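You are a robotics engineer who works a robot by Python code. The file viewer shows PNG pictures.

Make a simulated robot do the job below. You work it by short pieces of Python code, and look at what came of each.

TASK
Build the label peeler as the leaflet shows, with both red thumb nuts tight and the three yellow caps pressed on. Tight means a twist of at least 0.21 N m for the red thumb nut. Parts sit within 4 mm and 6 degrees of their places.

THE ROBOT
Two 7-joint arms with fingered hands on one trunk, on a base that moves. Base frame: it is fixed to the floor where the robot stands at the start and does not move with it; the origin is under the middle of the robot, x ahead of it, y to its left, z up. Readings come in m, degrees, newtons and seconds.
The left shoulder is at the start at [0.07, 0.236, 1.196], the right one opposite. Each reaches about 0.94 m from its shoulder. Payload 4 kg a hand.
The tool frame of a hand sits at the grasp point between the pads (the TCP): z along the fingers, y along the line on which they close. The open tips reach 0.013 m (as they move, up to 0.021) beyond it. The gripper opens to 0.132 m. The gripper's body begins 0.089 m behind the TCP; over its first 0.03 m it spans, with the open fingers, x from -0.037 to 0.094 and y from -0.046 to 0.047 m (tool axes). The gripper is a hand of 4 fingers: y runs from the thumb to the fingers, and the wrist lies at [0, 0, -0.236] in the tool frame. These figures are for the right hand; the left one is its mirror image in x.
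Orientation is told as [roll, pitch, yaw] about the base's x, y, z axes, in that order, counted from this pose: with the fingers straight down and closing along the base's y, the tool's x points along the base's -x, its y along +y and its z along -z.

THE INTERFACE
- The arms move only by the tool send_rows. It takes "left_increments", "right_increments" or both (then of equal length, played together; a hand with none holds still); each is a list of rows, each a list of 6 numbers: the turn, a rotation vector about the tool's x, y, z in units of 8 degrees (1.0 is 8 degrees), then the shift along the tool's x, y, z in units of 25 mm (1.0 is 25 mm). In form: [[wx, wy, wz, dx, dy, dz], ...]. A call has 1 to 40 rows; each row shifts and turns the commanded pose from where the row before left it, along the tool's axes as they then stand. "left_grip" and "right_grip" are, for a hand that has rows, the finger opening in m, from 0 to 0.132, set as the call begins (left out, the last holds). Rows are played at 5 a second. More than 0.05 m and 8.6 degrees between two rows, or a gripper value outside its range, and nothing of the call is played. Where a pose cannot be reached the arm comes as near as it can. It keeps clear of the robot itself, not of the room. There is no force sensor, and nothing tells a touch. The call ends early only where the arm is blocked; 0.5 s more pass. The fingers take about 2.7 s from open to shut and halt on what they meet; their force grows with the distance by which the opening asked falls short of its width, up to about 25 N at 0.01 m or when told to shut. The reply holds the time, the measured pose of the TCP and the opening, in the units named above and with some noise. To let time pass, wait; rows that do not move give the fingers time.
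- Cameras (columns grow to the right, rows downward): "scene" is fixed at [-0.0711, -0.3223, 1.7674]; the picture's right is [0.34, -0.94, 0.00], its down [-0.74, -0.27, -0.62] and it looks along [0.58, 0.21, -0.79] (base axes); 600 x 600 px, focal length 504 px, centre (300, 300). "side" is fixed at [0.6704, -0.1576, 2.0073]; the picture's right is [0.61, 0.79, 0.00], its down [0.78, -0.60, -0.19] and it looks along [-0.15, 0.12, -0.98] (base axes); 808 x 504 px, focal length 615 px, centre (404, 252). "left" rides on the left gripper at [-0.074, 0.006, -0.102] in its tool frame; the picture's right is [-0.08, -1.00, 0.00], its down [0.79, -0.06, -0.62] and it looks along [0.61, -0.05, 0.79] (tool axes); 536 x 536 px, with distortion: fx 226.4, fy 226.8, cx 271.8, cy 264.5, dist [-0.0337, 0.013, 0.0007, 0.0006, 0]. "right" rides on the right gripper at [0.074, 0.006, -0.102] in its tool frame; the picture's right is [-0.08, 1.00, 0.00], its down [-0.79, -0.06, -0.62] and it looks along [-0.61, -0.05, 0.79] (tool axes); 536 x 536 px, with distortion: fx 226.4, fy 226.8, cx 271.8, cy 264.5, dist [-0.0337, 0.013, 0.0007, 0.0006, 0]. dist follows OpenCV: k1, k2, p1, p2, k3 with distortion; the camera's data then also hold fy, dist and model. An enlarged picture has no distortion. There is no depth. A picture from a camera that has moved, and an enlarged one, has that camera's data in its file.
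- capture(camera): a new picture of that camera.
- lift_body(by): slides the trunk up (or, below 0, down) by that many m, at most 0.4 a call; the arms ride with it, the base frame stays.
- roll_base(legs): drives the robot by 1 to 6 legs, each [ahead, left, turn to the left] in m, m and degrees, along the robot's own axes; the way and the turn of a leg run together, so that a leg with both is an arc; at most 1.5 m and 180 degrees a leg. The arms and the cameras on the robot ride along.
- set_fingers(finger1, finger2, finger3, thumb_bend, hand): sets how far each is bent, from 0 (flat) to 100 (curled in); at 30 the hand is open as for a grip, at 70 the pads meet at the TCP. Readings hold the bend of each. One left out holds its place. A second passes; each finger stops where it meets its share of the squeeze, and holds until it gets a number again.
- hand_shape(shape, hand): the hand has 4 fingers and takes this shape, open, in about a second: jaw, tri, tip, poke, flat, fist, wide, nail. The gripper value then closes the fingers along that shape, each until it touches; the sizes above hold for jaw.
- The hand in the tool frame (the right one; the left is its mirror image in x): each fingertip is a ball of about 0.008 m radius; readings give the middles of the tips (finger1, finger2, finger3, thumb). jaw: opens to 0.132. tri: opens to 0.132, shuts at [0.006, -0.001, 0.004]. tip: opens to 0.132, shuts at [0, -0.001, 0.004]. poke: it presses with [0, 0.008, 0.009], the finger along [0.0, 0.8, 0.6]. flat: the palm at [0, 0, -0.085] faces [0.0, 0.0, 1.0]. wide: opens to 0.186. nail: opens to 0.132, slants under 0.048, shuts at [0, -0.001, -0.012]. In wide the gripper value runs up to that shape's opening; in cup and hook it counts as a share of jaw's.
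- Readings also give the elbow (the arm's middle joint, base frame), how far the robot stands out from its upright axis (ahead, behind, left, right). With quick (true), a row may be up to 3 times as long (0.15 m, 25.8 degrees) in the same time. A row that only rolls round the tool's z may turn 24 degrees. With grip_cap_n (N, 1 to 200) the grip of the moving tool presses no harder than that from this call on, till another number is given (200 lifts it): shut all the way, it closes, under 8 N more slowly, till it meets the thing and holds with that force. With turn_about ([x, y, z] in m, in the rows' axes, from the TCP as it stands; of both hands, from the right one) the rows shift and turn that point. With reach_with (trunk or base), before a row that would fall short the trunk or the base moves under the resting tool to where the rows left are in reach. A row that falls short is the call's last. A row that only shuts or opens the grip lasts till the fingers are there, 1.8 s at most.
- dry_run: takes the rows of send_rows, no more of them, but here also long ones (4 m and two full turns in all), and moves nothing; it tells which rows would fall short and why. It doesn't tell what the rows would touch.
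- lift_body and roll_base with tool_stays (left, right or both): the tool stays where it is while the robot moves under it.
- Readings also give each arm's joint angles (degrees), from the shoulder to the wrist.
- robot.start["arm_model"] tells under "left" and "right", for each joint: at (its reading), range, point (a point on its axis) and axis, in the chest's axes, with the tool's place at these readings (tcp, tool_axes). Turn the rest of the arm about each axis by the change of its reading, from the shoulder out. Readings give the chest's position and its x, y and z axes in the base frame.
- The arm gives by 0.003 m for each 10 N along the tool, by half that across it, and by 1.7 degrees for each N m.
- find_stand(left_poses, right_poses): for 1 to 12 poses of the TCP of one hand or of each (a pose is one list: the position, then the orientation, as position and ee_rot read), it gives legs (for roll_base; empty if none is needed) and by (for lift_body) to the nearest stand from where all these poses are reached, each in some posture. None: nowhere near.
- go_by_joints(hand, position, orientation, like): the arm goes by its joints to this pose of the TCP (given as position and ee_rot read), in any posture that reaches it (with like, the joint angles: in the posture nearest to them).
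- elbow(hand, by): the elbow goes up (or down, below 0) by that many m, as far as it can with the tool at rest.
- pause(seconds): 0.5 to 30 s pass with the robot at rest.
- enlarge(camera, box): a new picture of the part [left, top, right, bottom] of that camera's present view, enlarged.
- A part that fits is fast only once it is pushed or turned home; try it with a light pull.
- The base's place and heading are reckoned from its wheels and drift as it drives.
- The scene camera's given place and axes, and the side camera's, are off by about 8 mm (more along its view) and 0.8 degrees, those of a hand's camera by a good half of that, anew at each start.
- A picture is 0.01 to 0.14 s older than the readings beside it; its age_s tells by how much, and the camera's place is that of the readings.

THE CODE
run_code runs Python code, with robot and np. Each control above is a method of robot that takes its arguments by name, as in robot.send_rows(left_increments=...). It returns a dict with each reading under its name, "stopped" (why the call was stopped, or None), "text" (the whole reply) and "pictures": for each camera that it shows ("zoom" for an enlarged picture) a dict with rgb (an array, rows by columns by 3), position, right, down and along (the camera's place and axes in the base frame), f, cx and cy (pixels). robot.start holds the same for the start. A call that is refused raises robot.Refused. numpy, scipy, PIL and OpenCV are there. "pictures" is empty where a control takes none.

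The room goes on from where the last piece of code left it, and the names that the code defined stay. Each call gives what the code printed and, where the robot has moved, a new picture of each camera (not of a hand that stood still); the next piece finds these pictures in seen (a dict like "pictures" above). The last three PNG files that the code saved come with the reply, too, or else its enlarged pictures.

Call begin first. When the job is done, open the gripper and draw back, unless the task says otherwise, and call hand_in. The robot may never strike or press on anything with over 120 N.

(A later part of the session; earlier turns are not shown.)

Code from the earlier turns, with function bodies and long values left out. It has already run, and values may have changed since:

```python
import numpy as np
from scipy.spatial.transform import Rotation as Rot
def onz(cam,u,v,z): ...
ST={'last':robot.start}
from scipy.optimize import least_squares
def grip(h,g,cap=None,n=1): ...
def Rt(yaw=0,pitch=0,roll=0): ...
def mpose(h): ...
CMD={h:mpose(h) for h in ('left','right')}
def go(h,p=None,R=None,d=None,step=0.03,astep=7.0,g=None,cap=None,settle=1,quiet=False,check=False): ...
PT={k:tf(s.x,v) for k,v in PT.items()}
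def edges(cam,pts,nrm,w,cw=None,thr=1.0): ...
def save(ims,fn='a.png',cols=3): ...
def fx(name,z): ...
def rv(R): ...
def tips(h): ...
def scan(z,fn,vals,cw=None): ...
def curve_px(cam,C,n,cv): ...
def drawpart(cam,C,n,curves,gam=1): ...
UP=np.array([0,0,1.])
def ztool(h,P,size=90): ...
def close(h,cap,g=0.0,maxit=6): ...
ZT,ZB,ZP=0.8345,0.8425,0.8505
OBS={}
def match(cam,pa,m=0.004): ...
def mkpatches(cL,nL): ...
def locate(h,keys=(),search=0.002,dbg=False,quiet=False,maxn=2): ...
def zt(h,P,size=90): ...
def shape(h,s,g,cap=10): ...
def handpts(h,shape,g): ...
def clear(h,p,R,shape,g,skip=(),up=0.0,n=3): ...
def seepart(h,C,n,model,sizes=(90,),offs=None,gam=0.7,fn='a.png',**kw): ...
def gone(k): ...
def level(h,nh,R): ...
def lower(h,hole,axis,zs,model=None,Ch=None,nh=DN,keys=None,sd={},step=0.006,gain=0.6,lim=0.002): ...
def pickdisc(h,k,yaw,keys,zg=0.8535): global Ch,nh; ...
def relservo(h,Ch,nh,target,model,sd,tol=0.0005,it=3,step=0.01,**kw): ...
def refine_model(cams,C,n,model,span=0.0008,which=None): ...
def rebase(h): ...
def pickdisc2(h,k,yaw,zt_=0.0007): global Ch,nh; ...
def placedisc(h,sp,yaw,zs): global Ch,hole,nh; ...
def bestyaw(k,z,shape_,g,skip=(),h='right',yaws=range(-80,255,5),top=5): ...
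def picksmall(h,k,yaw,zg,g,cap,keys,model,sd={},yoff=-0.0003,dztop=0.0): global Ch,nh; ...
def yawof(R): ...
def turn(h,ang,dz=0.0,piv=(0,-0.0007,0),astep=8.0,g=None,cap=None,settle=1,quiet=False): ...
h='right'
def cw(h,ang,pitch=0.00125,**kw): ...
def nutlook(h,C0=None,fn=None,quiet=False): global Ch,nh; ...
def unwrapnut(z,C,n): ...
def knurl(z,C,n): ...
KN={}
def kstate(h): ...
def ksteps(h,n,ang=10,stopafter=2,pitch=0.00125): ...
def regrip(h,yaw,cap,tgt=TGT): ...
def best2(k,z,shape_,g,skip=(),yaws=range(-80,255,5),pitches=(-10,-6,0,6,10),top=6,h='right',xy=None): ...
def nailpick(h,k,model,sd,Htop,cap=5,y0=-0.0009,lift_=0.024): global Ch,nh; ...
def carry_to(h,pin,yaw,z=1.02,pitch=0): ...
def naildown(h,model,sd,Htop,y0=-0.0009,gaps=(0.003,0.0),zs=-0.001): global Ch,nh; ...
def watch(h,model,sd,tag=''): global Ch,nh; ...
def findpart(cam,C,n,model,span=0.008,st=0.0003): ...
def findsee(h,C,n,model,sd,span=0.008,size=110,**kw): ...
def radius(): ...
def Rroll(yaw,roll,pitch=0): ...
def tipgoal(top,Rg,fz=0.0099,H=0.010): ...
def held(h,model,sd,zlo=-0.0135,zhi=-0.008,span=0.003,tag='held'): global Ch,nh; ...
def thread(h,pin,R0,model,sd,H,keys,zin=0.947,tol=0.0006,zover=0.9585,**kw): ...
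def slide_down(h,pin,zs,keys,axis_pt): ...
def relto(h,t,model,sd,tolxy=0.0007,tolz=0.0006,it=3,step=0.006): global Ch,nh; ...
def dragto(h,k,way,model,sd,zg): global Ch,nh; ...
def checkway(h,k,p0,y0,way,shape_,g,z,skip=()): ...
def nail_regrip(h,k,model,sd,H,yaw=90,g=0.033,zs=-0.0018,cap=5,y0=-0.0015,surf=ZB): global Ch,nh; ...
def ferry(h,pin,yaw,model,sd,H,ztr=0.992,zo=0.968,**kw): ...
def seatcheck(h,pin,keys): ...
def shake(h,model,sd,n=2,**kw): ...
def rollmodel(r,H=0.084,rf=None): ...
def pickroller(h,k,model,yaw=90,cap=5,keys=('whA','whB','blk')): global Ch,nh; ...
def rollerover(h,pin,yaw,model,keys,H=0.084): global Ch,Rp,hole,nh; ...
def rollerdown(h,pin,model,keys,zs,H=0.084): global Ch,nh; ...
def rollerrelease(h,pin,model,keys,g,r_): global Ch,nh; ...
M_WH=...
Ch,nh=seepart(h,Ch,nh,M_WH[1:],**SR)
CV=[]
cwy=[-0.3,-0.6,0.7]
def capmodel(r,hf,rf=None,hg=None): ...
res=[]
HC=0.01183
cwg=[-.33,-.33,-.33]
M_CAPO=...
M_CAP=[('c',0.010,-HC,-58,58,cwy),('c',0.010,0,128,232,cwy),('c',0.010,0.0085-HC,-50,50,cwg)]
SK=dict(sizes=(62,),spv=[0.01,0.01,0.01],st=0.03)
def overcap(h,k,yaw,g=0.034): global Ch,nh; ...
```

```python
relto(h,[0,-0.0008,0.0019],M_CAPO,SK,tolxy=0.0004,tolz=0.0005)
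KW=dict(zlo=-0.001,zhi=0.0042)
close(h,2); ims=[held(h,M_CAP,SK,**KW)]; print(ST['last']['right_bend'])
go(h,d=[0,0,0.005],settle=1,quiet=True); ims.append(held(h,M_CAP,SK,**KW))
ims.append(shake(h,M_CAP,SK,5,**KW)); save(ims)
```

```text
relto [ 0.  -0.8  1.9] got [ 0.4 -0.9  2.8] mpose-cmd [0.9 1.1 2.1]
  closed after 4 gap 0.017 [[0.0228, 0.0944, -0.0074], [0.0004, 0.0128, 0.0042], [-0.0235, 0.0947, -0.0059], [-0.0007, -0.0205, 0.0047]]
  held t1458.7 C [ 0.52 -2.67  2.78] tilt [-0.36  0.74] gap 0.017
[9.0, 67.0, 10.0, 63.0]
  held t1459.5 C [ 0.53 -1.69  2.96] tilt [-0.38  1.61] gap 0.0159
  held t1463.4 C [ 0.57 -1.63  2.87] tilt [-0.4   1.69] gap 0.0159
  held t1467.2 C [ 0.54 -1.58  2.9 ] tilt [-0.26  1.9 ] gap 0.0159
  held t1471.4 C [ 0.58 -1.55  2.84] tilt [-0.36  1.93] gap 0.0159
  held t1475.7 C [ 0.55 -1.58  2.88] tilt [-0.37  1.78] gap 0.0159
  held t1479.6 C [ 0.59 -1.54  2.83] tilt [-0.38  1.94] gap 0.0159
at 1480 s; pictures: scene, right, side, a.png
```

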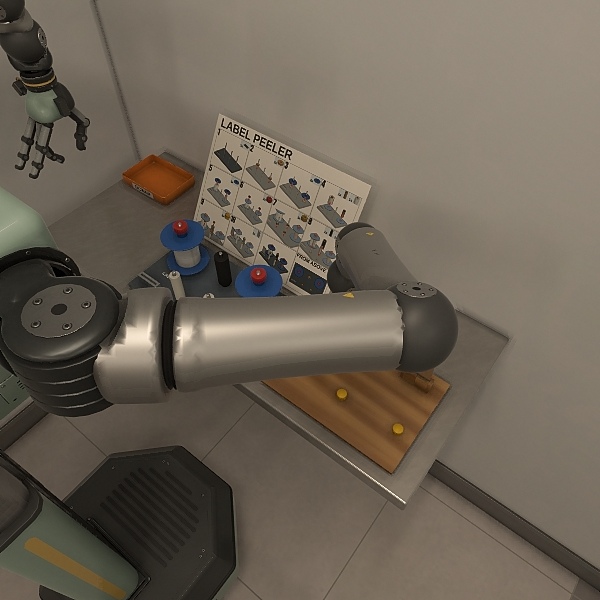

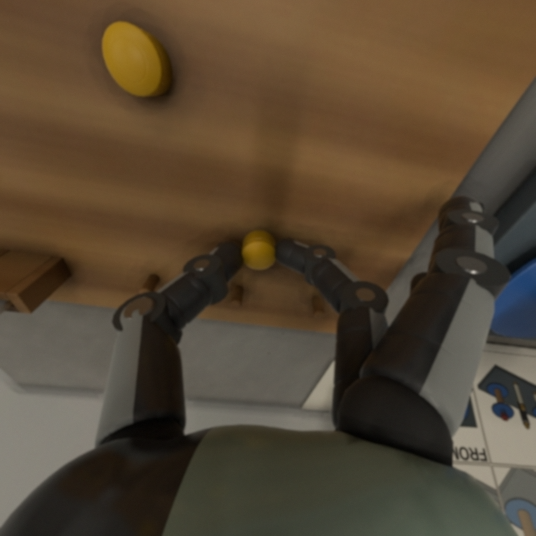

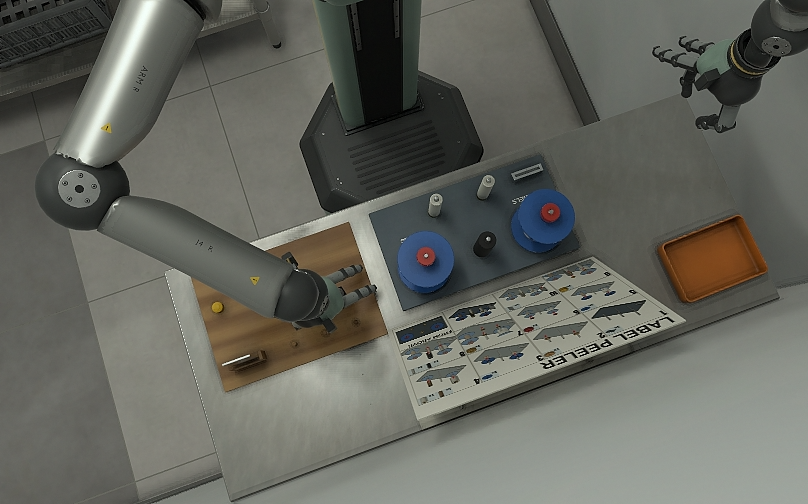

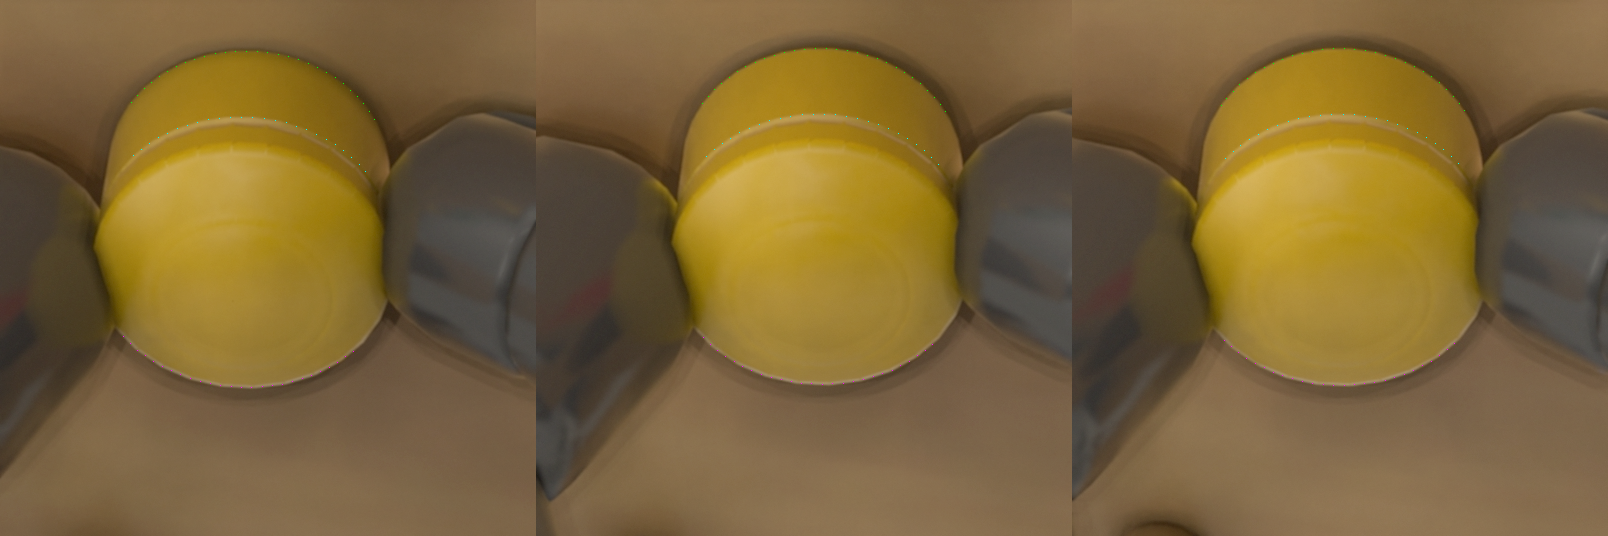

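```python
def capferry(h,pin,yaw):
    p=CMD[h][0]; go(h,[p[0],p[1],0.89],step=0.008,settle=0,quiet=True)
    go(h,[0.50,0.0,0.89],step=0.025,settle=0,quiet=True); held(h,M_CAP,SK,**KW)
    go(h,[0.49,0.01,1.01],step=0.025,settle=0,quiet=True)
    Rg=Rot.from_rotvec(np.cross(Rt(yaw)@nh,UP)).as_matrix()@Rt(yaw); hole=Ch-nh*HC; xy=PT[pin][:2]-(Rg@hole)[:2]
    go(h,[xy[0],xy[1],1.01],Rg,step=0.025,settle=0,quiet=True,check=True)
    go(h,[xy[0],xy[1],0.984],step=0.012,settle=1,quiet=True); return Rg
gone('capA')
Rg=capferry(h,'pinB',105)
hole=thread(h,'pinB',Rg,M_CAP,SK,HC,['pinL','pinR'],zin=0.954,tol=0.0005,zover=0.958,zlo=-0.003,zhi=0.006)
```

```text
held t1481.7 C [ 0.52 -1.56  2.93] tilt [-0.26  1.94] gap 0.0159
LOST: gap 0.0
Traceback (most recent call last):
  File "code148", line 10, in <module>
    hole=thread(h,'pinB',Rg,M_CAP,SK,HC,['pinL','pinR'],zin=0.954,tol=0.0005,zover=0.958,zlo=-0.003,zhi=0.006)
  File "code121", line 13, in thread
    p,Rm=locate(h,keys,quiet=True); ims.append(held(h,model,sd,**kw)); hole=Ch-nh*H
                                               ~~~~^^^^^^^^^^^^^^^^^
  File "code121", line 3, in held
    if ST['last'][h+'_finger_gap']<0.005: print('LOST: gap',ST['last'][h+'_finger_gap']); raise RuntimeError('lost')
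                                                                                          ^^^^^^^^^^^^^^^^^^^^^^^^^^
RuntimeError: lost
at 1487 s; pictures: scene, right, side, 4679_zoom.png, 4685_zoom.png, 4686_zoom.png
```

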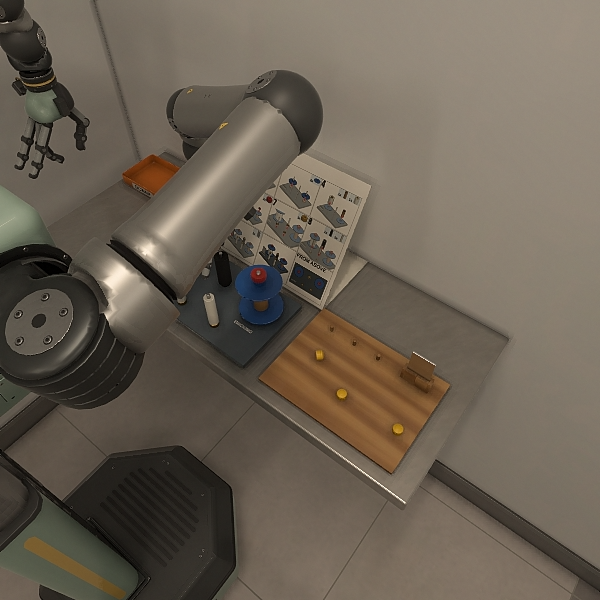

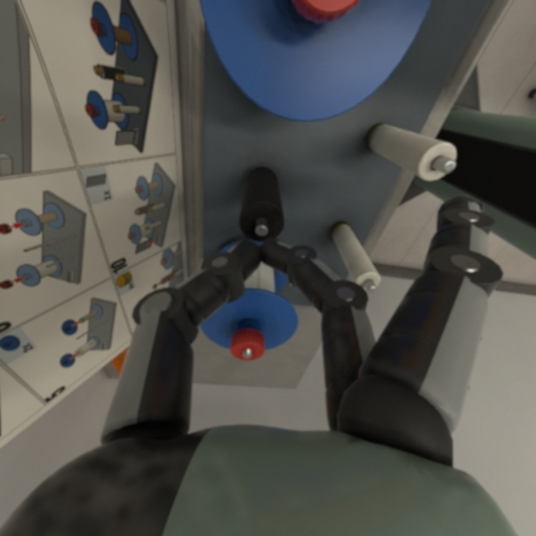

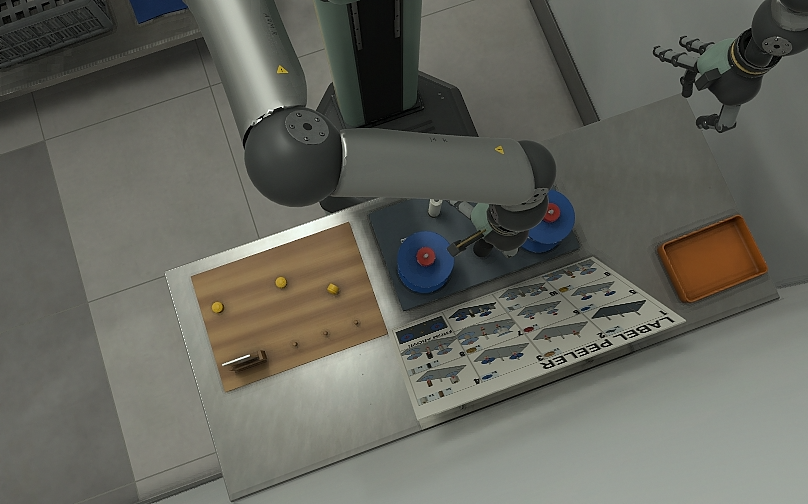

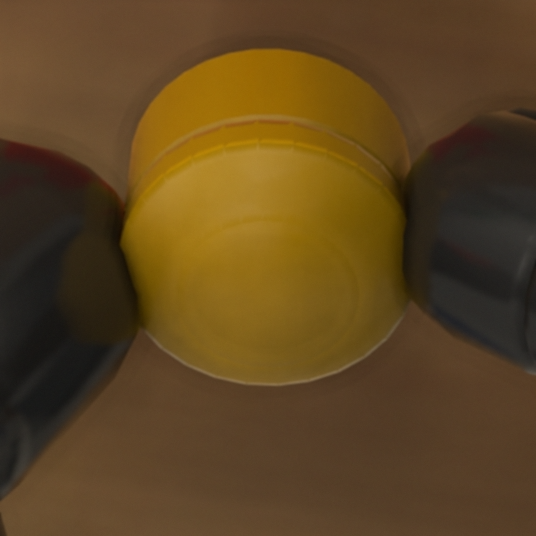

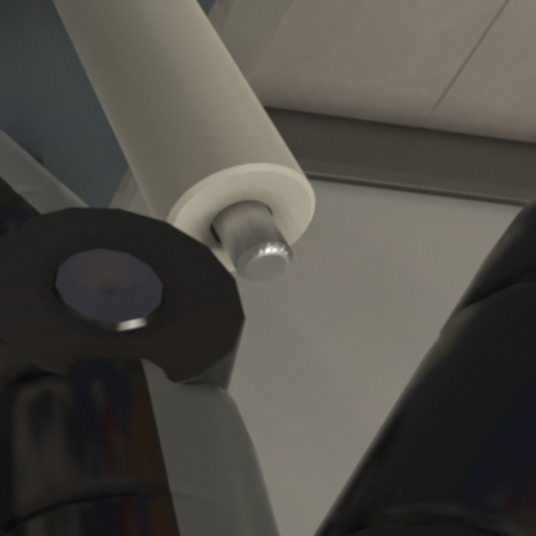

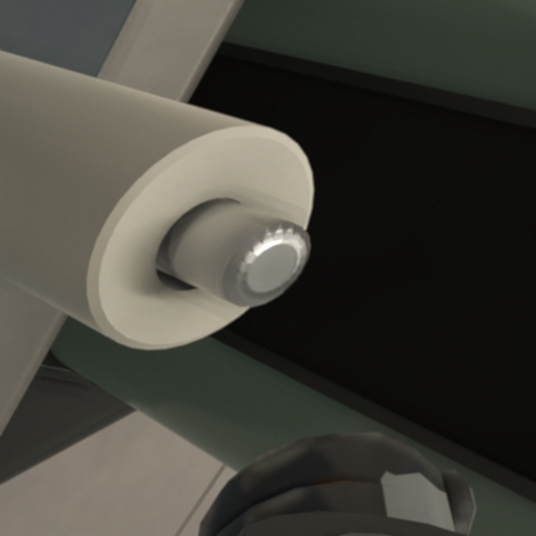

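```python
go(h,d=[0,0,0.04],step=0.015,settle=0,quiet=True,g=0.036,cap=10)
cs=fx('side',robot.capture(camera='side')['pictures']['side']); C=onz(cs,333,289,ZB+0.01); print(C)
go(h,[0.50,0.0,1.02],Rt(40),check=True,settle=0,quiet=True)
go(h,[C[0],C[1],0.90],Rt(20),check=True,settle=2,quiet=True,step=0.02); locate(h,[]); rebase(h)
z1=zt(h,C,70)
go(h,[C[0],C[1],0.89],Rt(90),check=True,settle=2,quiet=True,step=0.02); locate(h,[])
z2=zt(h,C,70)
save([z1['rgb'],z2['rgb']])
```

```text
[ 0.5036 -0.0332  0.8525]
  loc 2 [] true [ 0.5044 -0.0332  0.8987] true-cmd [ 0.82  0.03 -1.29] [ 0.   -0.24  0.18] sd [0.69 0.84 0.37] res 0.9
  loc 3 [] true [ 0.5038 -0.0324  0.8898] true-cmd [ 0.23  0.85 -0.24] [ 0.22  0.29 -0.14] sd [0.28 0.52 0.34] res 1.3
at 1496 s; pictures: scene, right, side, a.png
```

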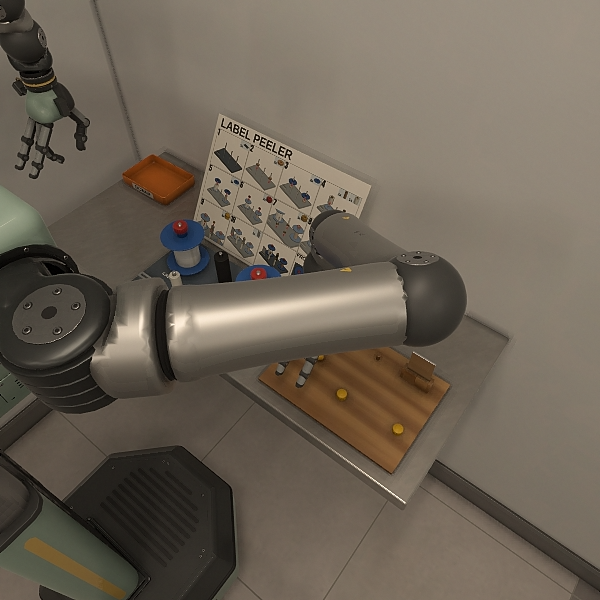

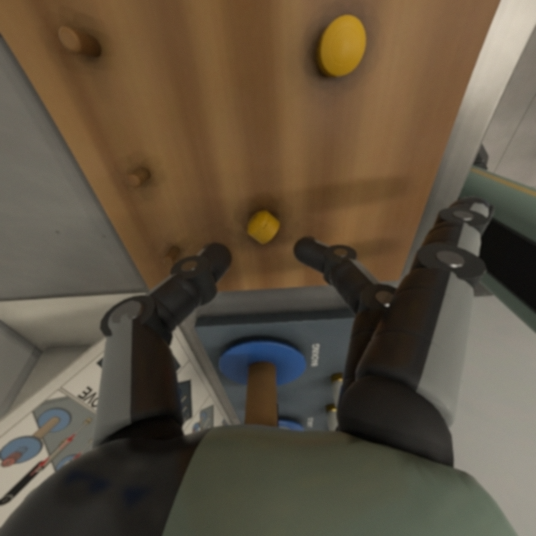

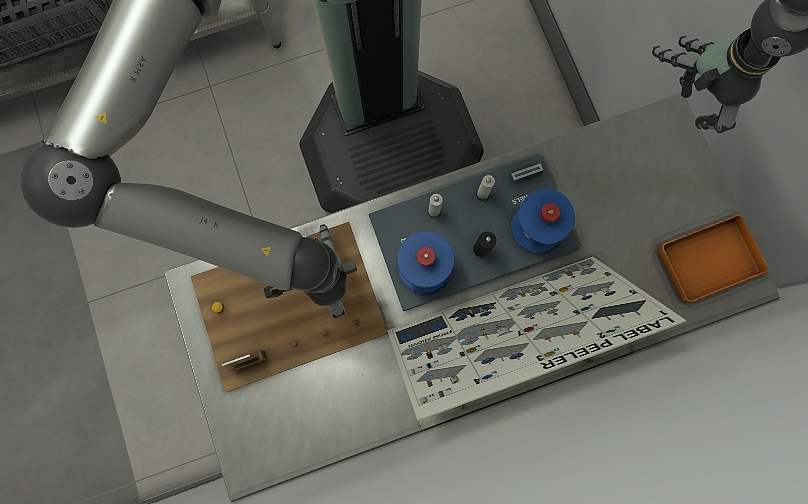

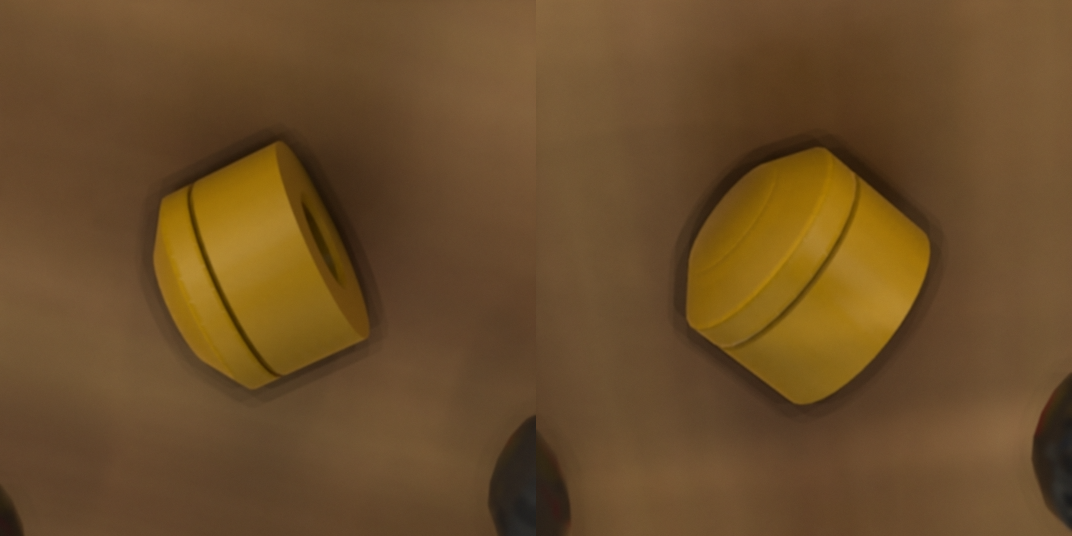

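```python
PT['capA']=np.array([0.5036,-0.0332,ZB+0.01]); OBS['capA']=('c',PT['capA'][:2].copy(),0.013,ZB,ZB+0.02)
def nailcap(h,k,yaw=90,roll=-2.0,cap=5,zs=-0.0016):
    global Ch,nh
    Rg=Rroll(yaw,roll); off=Rg@np.array([0,-0.0015,-0.006]); xy=(PT[k]-off)[:2]
    print('clear',clear(h,np.r_[xy,ZB-0.0015],Rg,'nail',0.032,skip=(k,'board'),up=0.06,n=2))
    go(h,[xy[0],xy[1],max(CMD[h][0][2],0.905)],Rg,check=True,settle=0,quiet=True,step=0.025)
    if ST['last'][h+'_shape']!='nail': shape(h,'nail',0.032,cap=10)
    else: grip(h,0.032,cap=10)
    go(h,[xy[0],xy[1],0.868],Rg,settle=2,quiet=True,step=0.015)
    pm,Rm=mpose(h); CMD[h]=(pm,CMD[h][1])
    Ch,nh=findsee(h,Rm.T@(PT[k]-pm),Rm.T@UP,M_CAPO,dict(SK,st=0.003),span=0.005,size=90,fn=None)
    relto(h,Ch*0+np.array([0,-0.0015,-0.006])+nh*(HC-0.005-0.010),M_CAPO,SK,it=1)
    naildown(h,M_CAPO,SK,HC,y0=-0.0015,zs=zs)
    ims=[ST['ims'][0]]; close(h,cap); gone(k); ims.append(held(h,M_CAP,SK,**KN))
    go(h,d=[0,0,0.006],settle=1,quiet=True); ims.append(held(h,M_CAP,SK,**KN)); return ims
KN=dict(zlo=-0.016,zhi=-0.0115)
go(h,d=[0,0,0.02],settle=0,quiet=True)
ims=nailcap(h,'capB'); save(ims)
```

```text
clear [('pegB', 50.7), ('capA', 62.4)]
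  part C [ 1.25 -2.7  13.41] n [-0.0034  0.0383 -0.9993] inl [1.0, 1.0, 0.78, 1.0, 1.0] rms 0.27 sd [0.05 0.02 0.08] [0.12 0.12]
  relto [ 0.  -1.6 -2.8] got [-0.3 -1.1 -2.4] mpose-cmd [0.3 0.9 0.8]
 gap 0.003 target [ -0.   -1.3 -10.5] got [ -0.   -1.  -11.5] mpose-cmd [ 1.5  0.9 -0.6] [[-0.0003, 0.0246, -0.0108], [0.0002, -0.0253, -0.0114]]
 gap 0.0 target [ -0.   -1.2 -13.5] got [  0.1  -1.4 -13.4] mpose-cmd [ 0.9  1.  -0.9] [[-0.0003, 0.0246, -0.0108], [0.0002, -0.0253, -0.0114]]
  closed after 4 gap 0.0149 [[0.023, 0.0862, -0.0003], [0.0002, 0.0137, -0.0105], [-0.0225, 0.0824, 0.0016], [-0.0007, -0.0189, -0.0114]]
  held t1511.7 C [  0.34  -0.81 -10.86] tilt [-1.1   3.77] gap 0.0149
Traceback (most recent call last):
  File "code150", line 18, in <module>
    ims=nailcap(h,'capB'); save(ims)
  File "code150", line 14, in nailcap
    ims=[ST['ims'][0]]; close(h,cap); gone(k); ims.append(held(h,M_CAP,SK,**KN))
                                                          ~~~~^^^^^^^^^^^^^^^^^
  File "code121", line 8, in held
    if not(zlo<C[2]<zhi and abs(C[0])<0.003): save(ST['ims']); raise RuntimeError('moved in the fingers')
                                                               ^^^^^^^^^^^^^^^^^^^^^^^^^^^^^^^^^^^^^^^^^^
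RuntimeError: moved in the fingers
at 1512 s; pictures: scene, right, side, a.png
```

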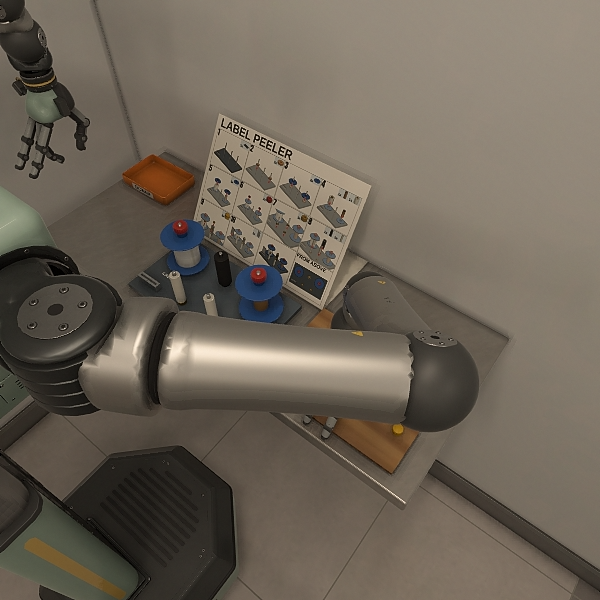

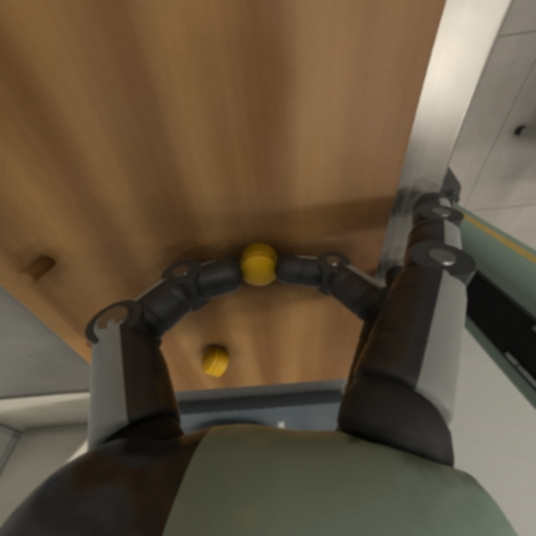

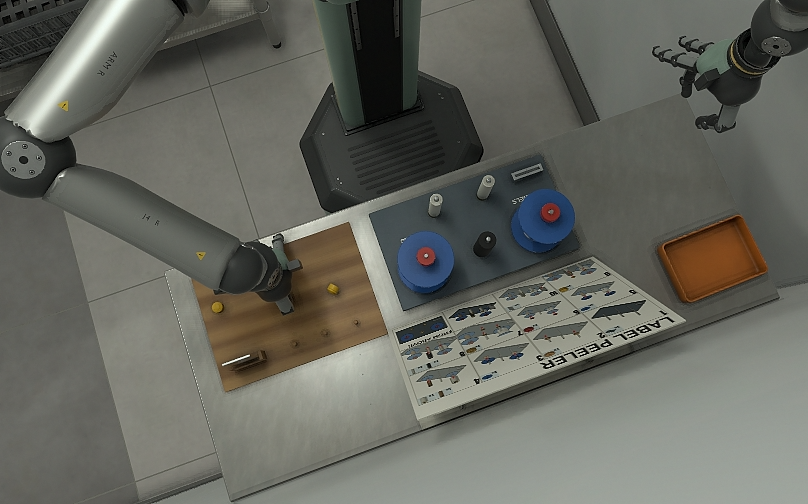

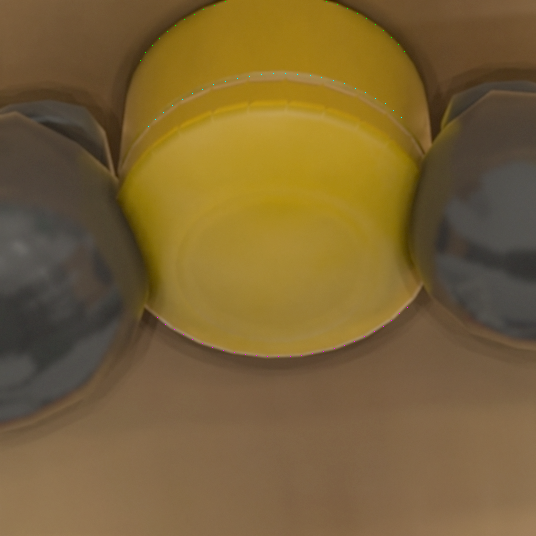

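```python
SK=dict(sizes=(78,),spv=[0.01,0.01,0.01],st=0.03)
print('mpose-cmd',np.round((mpose(h)[0]-CMD[h][0])*1e3,1),np.round(rv(mpose(h)[1]@CMD[h][1].T),2))
Ch=np.array([0.0003,-0.0008,-0.011]); held(h,M_CAP,SK,zlo=-0.016,zhi=-0.005)
go(h,d=[0,0,0.003],settle=0,quiet=True); go(h,d=[-0.022,0,0],step=0.005,settle=1,quiet=True); held(h,M_CAP,SK,zlo=-0.016,zhi=-0.005)
def setdown_open(h,g=0.032):
    global Ch,nh
    pm,Rm=mpose(h); bot=(pm+Rm@(Ch-nh*HC))[2]; go(h,d=[0,0,min(0,ZB+0.0005-bot)],step=0.004,settle=1,quiet=True)
    grip(h,g,cap=5); grip(h,g,n=2)
    Ch,nh=findsee(h,Ch,mpose(h)[1].T@UP,M_CAPO,dict(SK,st=0.003),span=0.004,size=90,fn=None)
def nailgrip_cap(h,cap=5,zs=-0.0018):
    naildown(h,M_CAPO,SK,HC,y0=-0.0015,zs=zs,gaps=(0.0,))
    ims=[ST['ims'][0]]; close(h,cap); ims.append(held(h,M_CAP,SK,**KN))
    go(h,d=[0,0,0.006],settle=1,quiet=True); ims.append(held(h,M_CAP,SK,**KN)); return ims
setdown_open(h); save(nailgrip_cap(h))
```

```text
mpose-cmd [ 1.   1.  -0.7] [ 0.2   0.2  -0.55]
  held t1511.7 C [  0.47  -1.02 -10.83] tilt [0.02 2.28] gap 0.0149
  held t1514.0 C [  0.53  -1.02 -10.89] tilt [-0.08  2.26] gap 0.0149
  part C [ 0.18 -1.11 -9.06] n [-0.0017  0.0373 -0.9993] inl [1.0, 1.0, 0.89, 1.0, 1.0] rms 0.26 sd [0.05 0.02 0.07] [0.12 0.13]
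 gap 0.0 target [ -0.   -1.2 -13.7] got [  0.4  -1.5 -13.2] mpose-cmd [-0.3  2.4  1.9] [[-0.0006, 0.0235, -0.0105], [-0.0003, -0.0259, -0.0111]]
  closed after 3 gap 0.0135 [[0.0228, 0.0831, 0.0005], [0.0002, 0.0131, -0.0096], [-0.0242, 0.0861, -0.0001], [-0.0004, -0.0192, -0.0119]]
  held t1520.8 C [  0.55  -2.07 -13.72] tilt [-0.04  2.13] gap 0.0135
  held t1521.4 C [  0.69  -2.12 -13.78] tilt [-0.19  2.09] gap 0.0133
at 1521 s; pictures: scene, right, side, a.png
```

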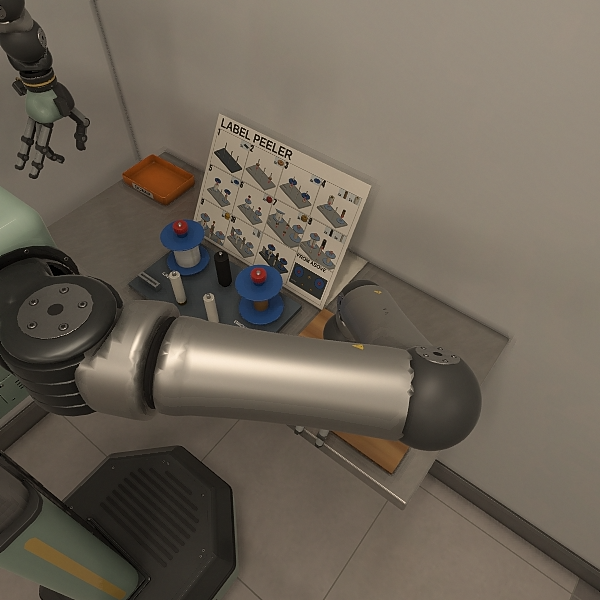

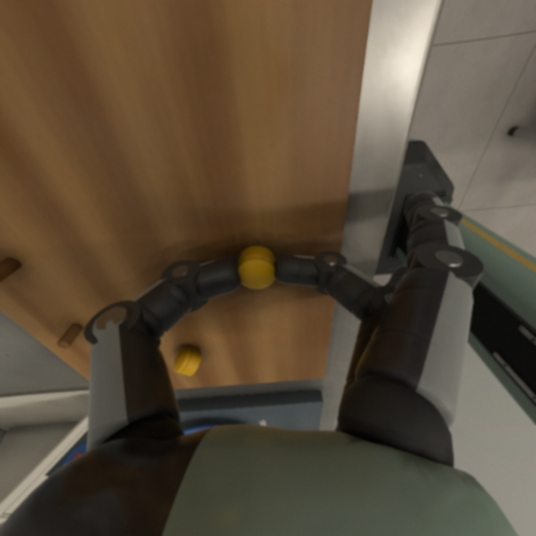

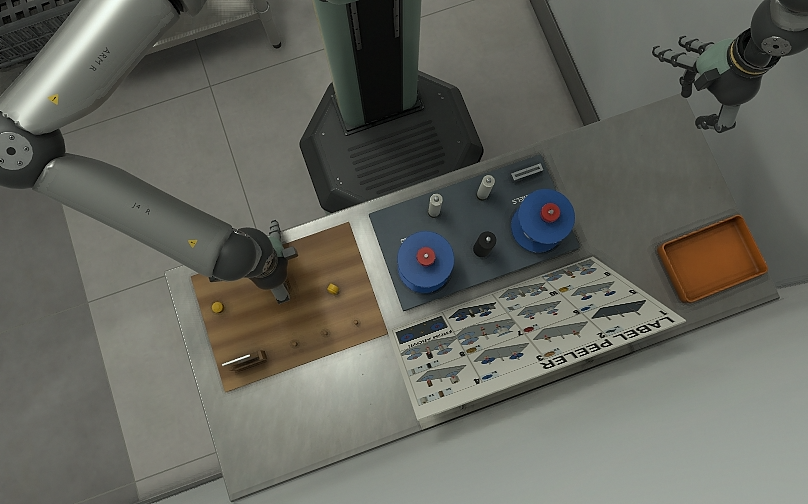

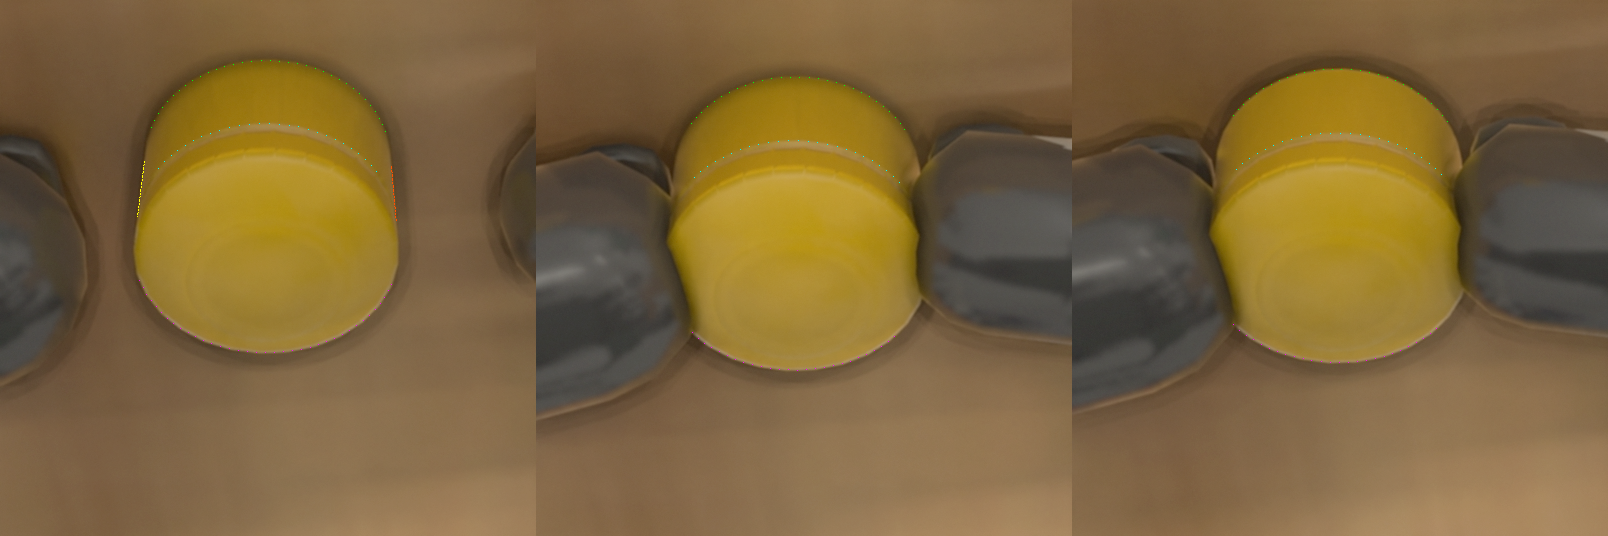

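```python
for st in (0.008,0.025,0.008,0.025):
    go(h,d=[0,-0.075,0],step=st,settle=0,quiet=True); go(h,d=[0,0.075,0],step=st,settle=1,quiet=True)
    im=held(h,M_CAP,SK,tag='trav %.3f'%st,**KN); print('    ',ST['last']['right_bend'],np.round(tips(h)[[1,3]]*1e3,1).tolist())
save([im])
```

```text
trav 0.008 t1526.3 C [  0.67  -2.2  -13.8 ] tilt [-0.24  2.1 ] gap 0.0128
     [22.0, 72.0, 16.0, 53.0] [[0.2, 13.1, -9.6], [-0.4, -19.2, -11.9]]
  trav 0.025 t1528.4 C [  0.62  -2.26 -13.71] tilt [-0.37  2.13] gap 0.0128
     [22.0, 72.0, 16.0, 53.0] [[0.2, 13.1, -9.6], [-0.4, -19.2, -11.9]]
  trav 0.008 t1533.2 C [  0.61  -2.29 -13.71] tilt [-0.38  1.97] gap 0.0128
     [22.0, 72.0, 16.0, 53.0] [[0.2, 13.1, -9.6], [-0.4, -19.2, -11.9]]
  trav 0.025 t1535.4 C [  0.58  -2.36 -13.7 ] tilt [-0.31  1.81] gap 0.0127
     [22.0, 72.0, 16.0, 53.0] [[0.2, 13.1, -9.6], [-0.4, -19.2, -11.9]]
at 1535 s; pictures: scene, side, a.png
```

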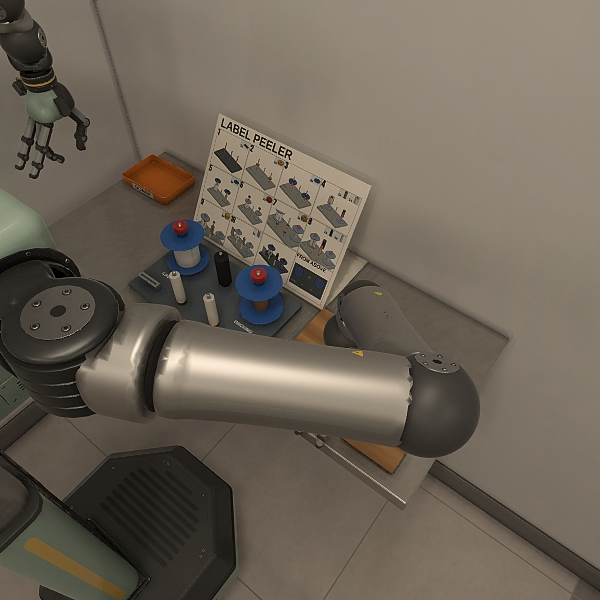

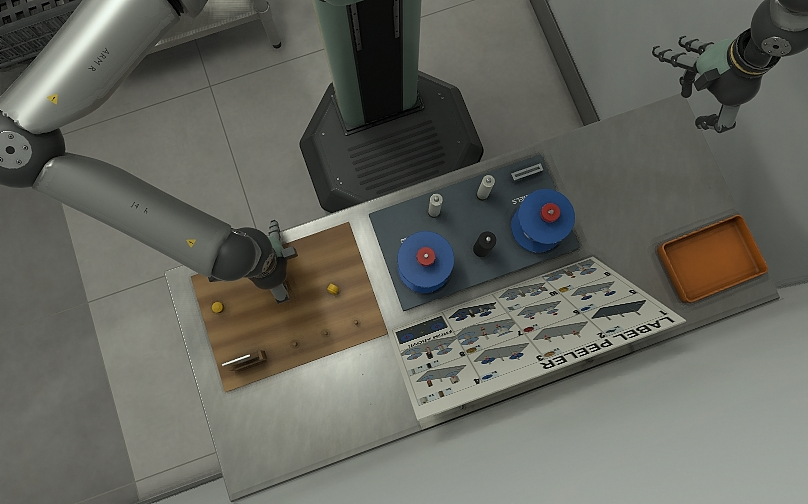

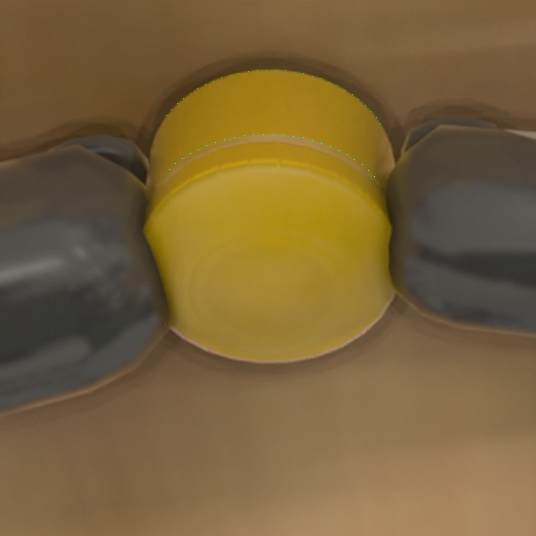

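```python
def capferry(h,pin,yaw,st=0.012):
    p=CMD[h][0]; go(h,[p[0],p[1],0.882],step=0.008,settle=0,quiet=True)
    go(h,[0.48,0.0,0.882],step=st,settle=0,quiet=True); held(h,M_CAP,SK,**KN)
    go(h,[0.485,0.01,0.995],step=st,settle=0,quiet=True); held(h,M_CAP,SK,**KN)
    Rg=Rot.from_rotvec(np.cross(Rt(yaw)@nh,UP)).as_matrix()@Rt(yaw); hole=Ch-nh*HC; xy=PT[pin][:2]-(Rg@hole)[:2]
    print('clear',clear(h,np.r_[xy,0.947],Rg,'nail',0.032,skip=(pin,'rol'+pin),up=0.05,n=2))
    go(h,[0.485,0.17,0.995],step=st,settle=0,quiet=True)
    go(h,[xy[0],xy[1],0.995],Rg,step=st,astep=4,settle=0,quiet=True,check=True)
    go(h,[xy[0],xy[1],0.967],step=0.008,settle=1,quiet=True); return Rg
Rg=capferry(h,'pinB',95)
hole=thread(h,'pinB',Rg,M_CAP,SK,HC,['pinL','pinR'],zin=0.9535,tol=0.0005,zover=0.958,zlo=-0.02,zhi=-0.006,span=0.005)
```

```text
held t1540.1 C [  0.39  -2.35 -13.85] tilt [-2.57  1.95] gap 0.0127
  held t1542.5 C [  0.38  -2.37 -13.91] tilt [-2.65  1.68] gap 0.0127
clear [('rolpinL', 8.8), ('rolpinR', 11.6)]
  held t1549.7 C [  0.23  -2.45 -13.69] tilt [-2.9   1.41] gap 0.013
  hole err mm [ 3.48  1.55 10.66] tilt 0.2 (9, 0)
  held t1550.2 C [  0.49  -2.38 -14.05] tilt [-3.04  1.71] gap 0.013
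  hole err mm [-0.26  0.79  1.13] tilt 0.1 (8, 0)
  held t1550.8 C [  0.55  -2.39 -14.16] tilt [-3.08  1.57] gap 0.013
  hole err mm [ 0.15 -0.52  0.36] tilt 0.2 (8, 0)
  held t1551.3 C [  0.54  -2.4  -14.15] tilt [-3.09  1.56] gap 0.013
  hole err mm [-0.53 -0.52 -0.94] tilt 0.3 (7, 1)
  held t1552.9 C [  0.53  -2.37 -14.12] tilt [-2.99  1.72] gap 0.013
  in: hole [0.5312 0.2566 0.9558] off [-0.27 -0.03] z lag mm 2.3
at 1553 s; pictures: scene, right, side, a.png
```

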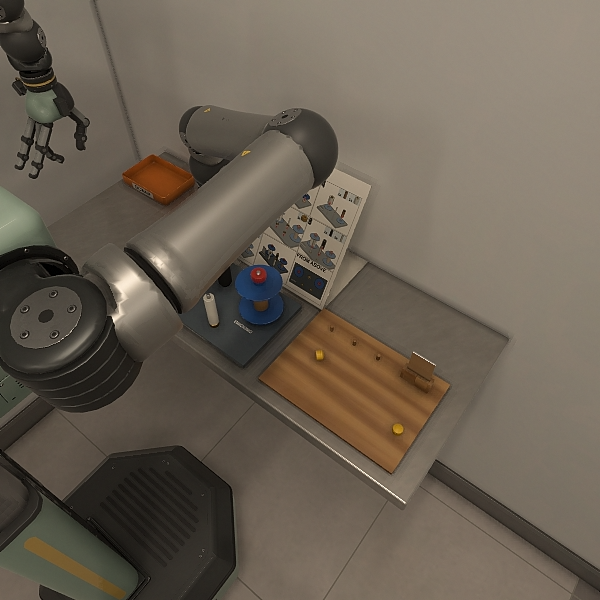

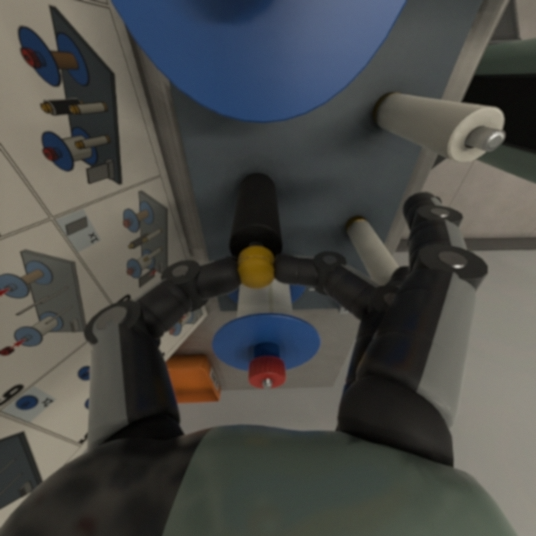

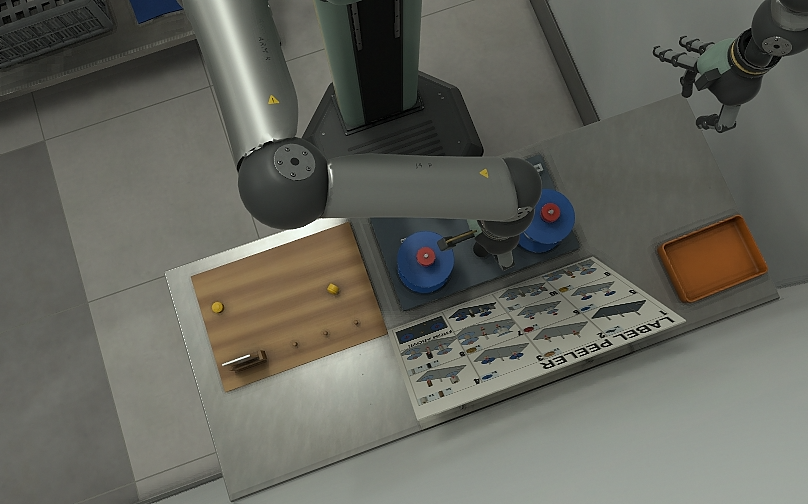

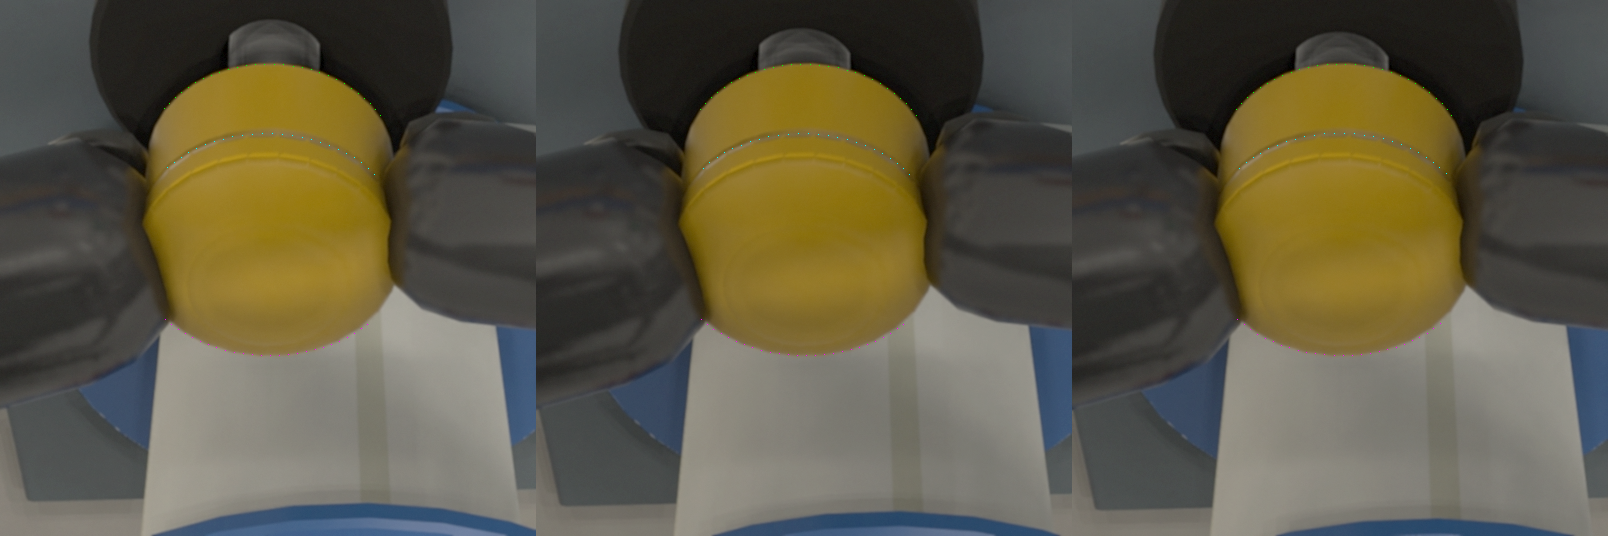

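```python
def cappush(h,pin,keys,n=5,dz=0.0015,zstop=0.9465,maxlag=0.0035):
    ims=[]; p,R=locate(h,keys,quiet=True); ec0=(p-CMD[h][0])[2]; z0=Ch[2]
    for i in range(n):
        hole=Ch-nh*HC; e=(p+R@hole-PT[pin])[:2]
        go(h,d=[-e[0]*.4,-e[1]*.4,-dz],settle=1,quiet=True)
        p,R=locate(h,keys,quiet=True); ims.append(held(h,M_CAP,SK,zlo=-0.025,zhi=-0.004,span=0.005)); b=p+R@(Ch-nh*HC); lag=(p-CMD[h][0])[2]-ec0
        print('   bottom %.4f'%b[2],'off',np.round((b-PT[pin])[:2]*1e3,2),'tilt',np.round(np.degrees((R@nh)[:2]),1),'lag %.1f'%(lag*1e3),ST['nob'])
        if b[2]<zstop or lag>maxlag or Ch[2]<z0-0.0015: break
    save(ims[-3:])
cappush(h,'pinB',['pinL','pinR'])
```

```text
held t1553.3 C [  0.56  -2.39 -14.19] tilt [-3.09  1.57] gap 0.013
   bottom 0.9549 off [-0.73 -0.11] tilt [0.1 0.3] lag 0.5 (7, 0)
  held t1553.8 C [  0.72  -2.5  -13.44] tilt [-5.16  0.95] gap 0.0118
   bottom 0.9524 off [ 0.53 -1.19] tilt [0.6 2.3] lag 0.3 (7, 0)
  held t1554.3 C [  0.7   -2.56 -13.4 ] tilt [-5.5   1.02] gap 0.0116
   bottom 0.9502 off [ 0.01 -1.15] tilt [0.5 2.8] lag -0.4 (7, 1)
  held t1555.0 C [  0.82  -2.52 -13.51] tilt [-5.9   1.06] gap 0.0115
   bottom 0.9488 off [-0.3  -0.79] tilt [0.4 3.1] lag -0.4 (7, 1)
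  held t1555.6 C [  0.8   -2.74 -13.43] tilt [-5.74  1.86] gap 0.0114
   bottom 0.9478 off [-0.18 -0.49] tilt [-0.4  3. ] lag 0.2 (6, 0)
at 1556 s; pictures: scene, right, side, a.png
```

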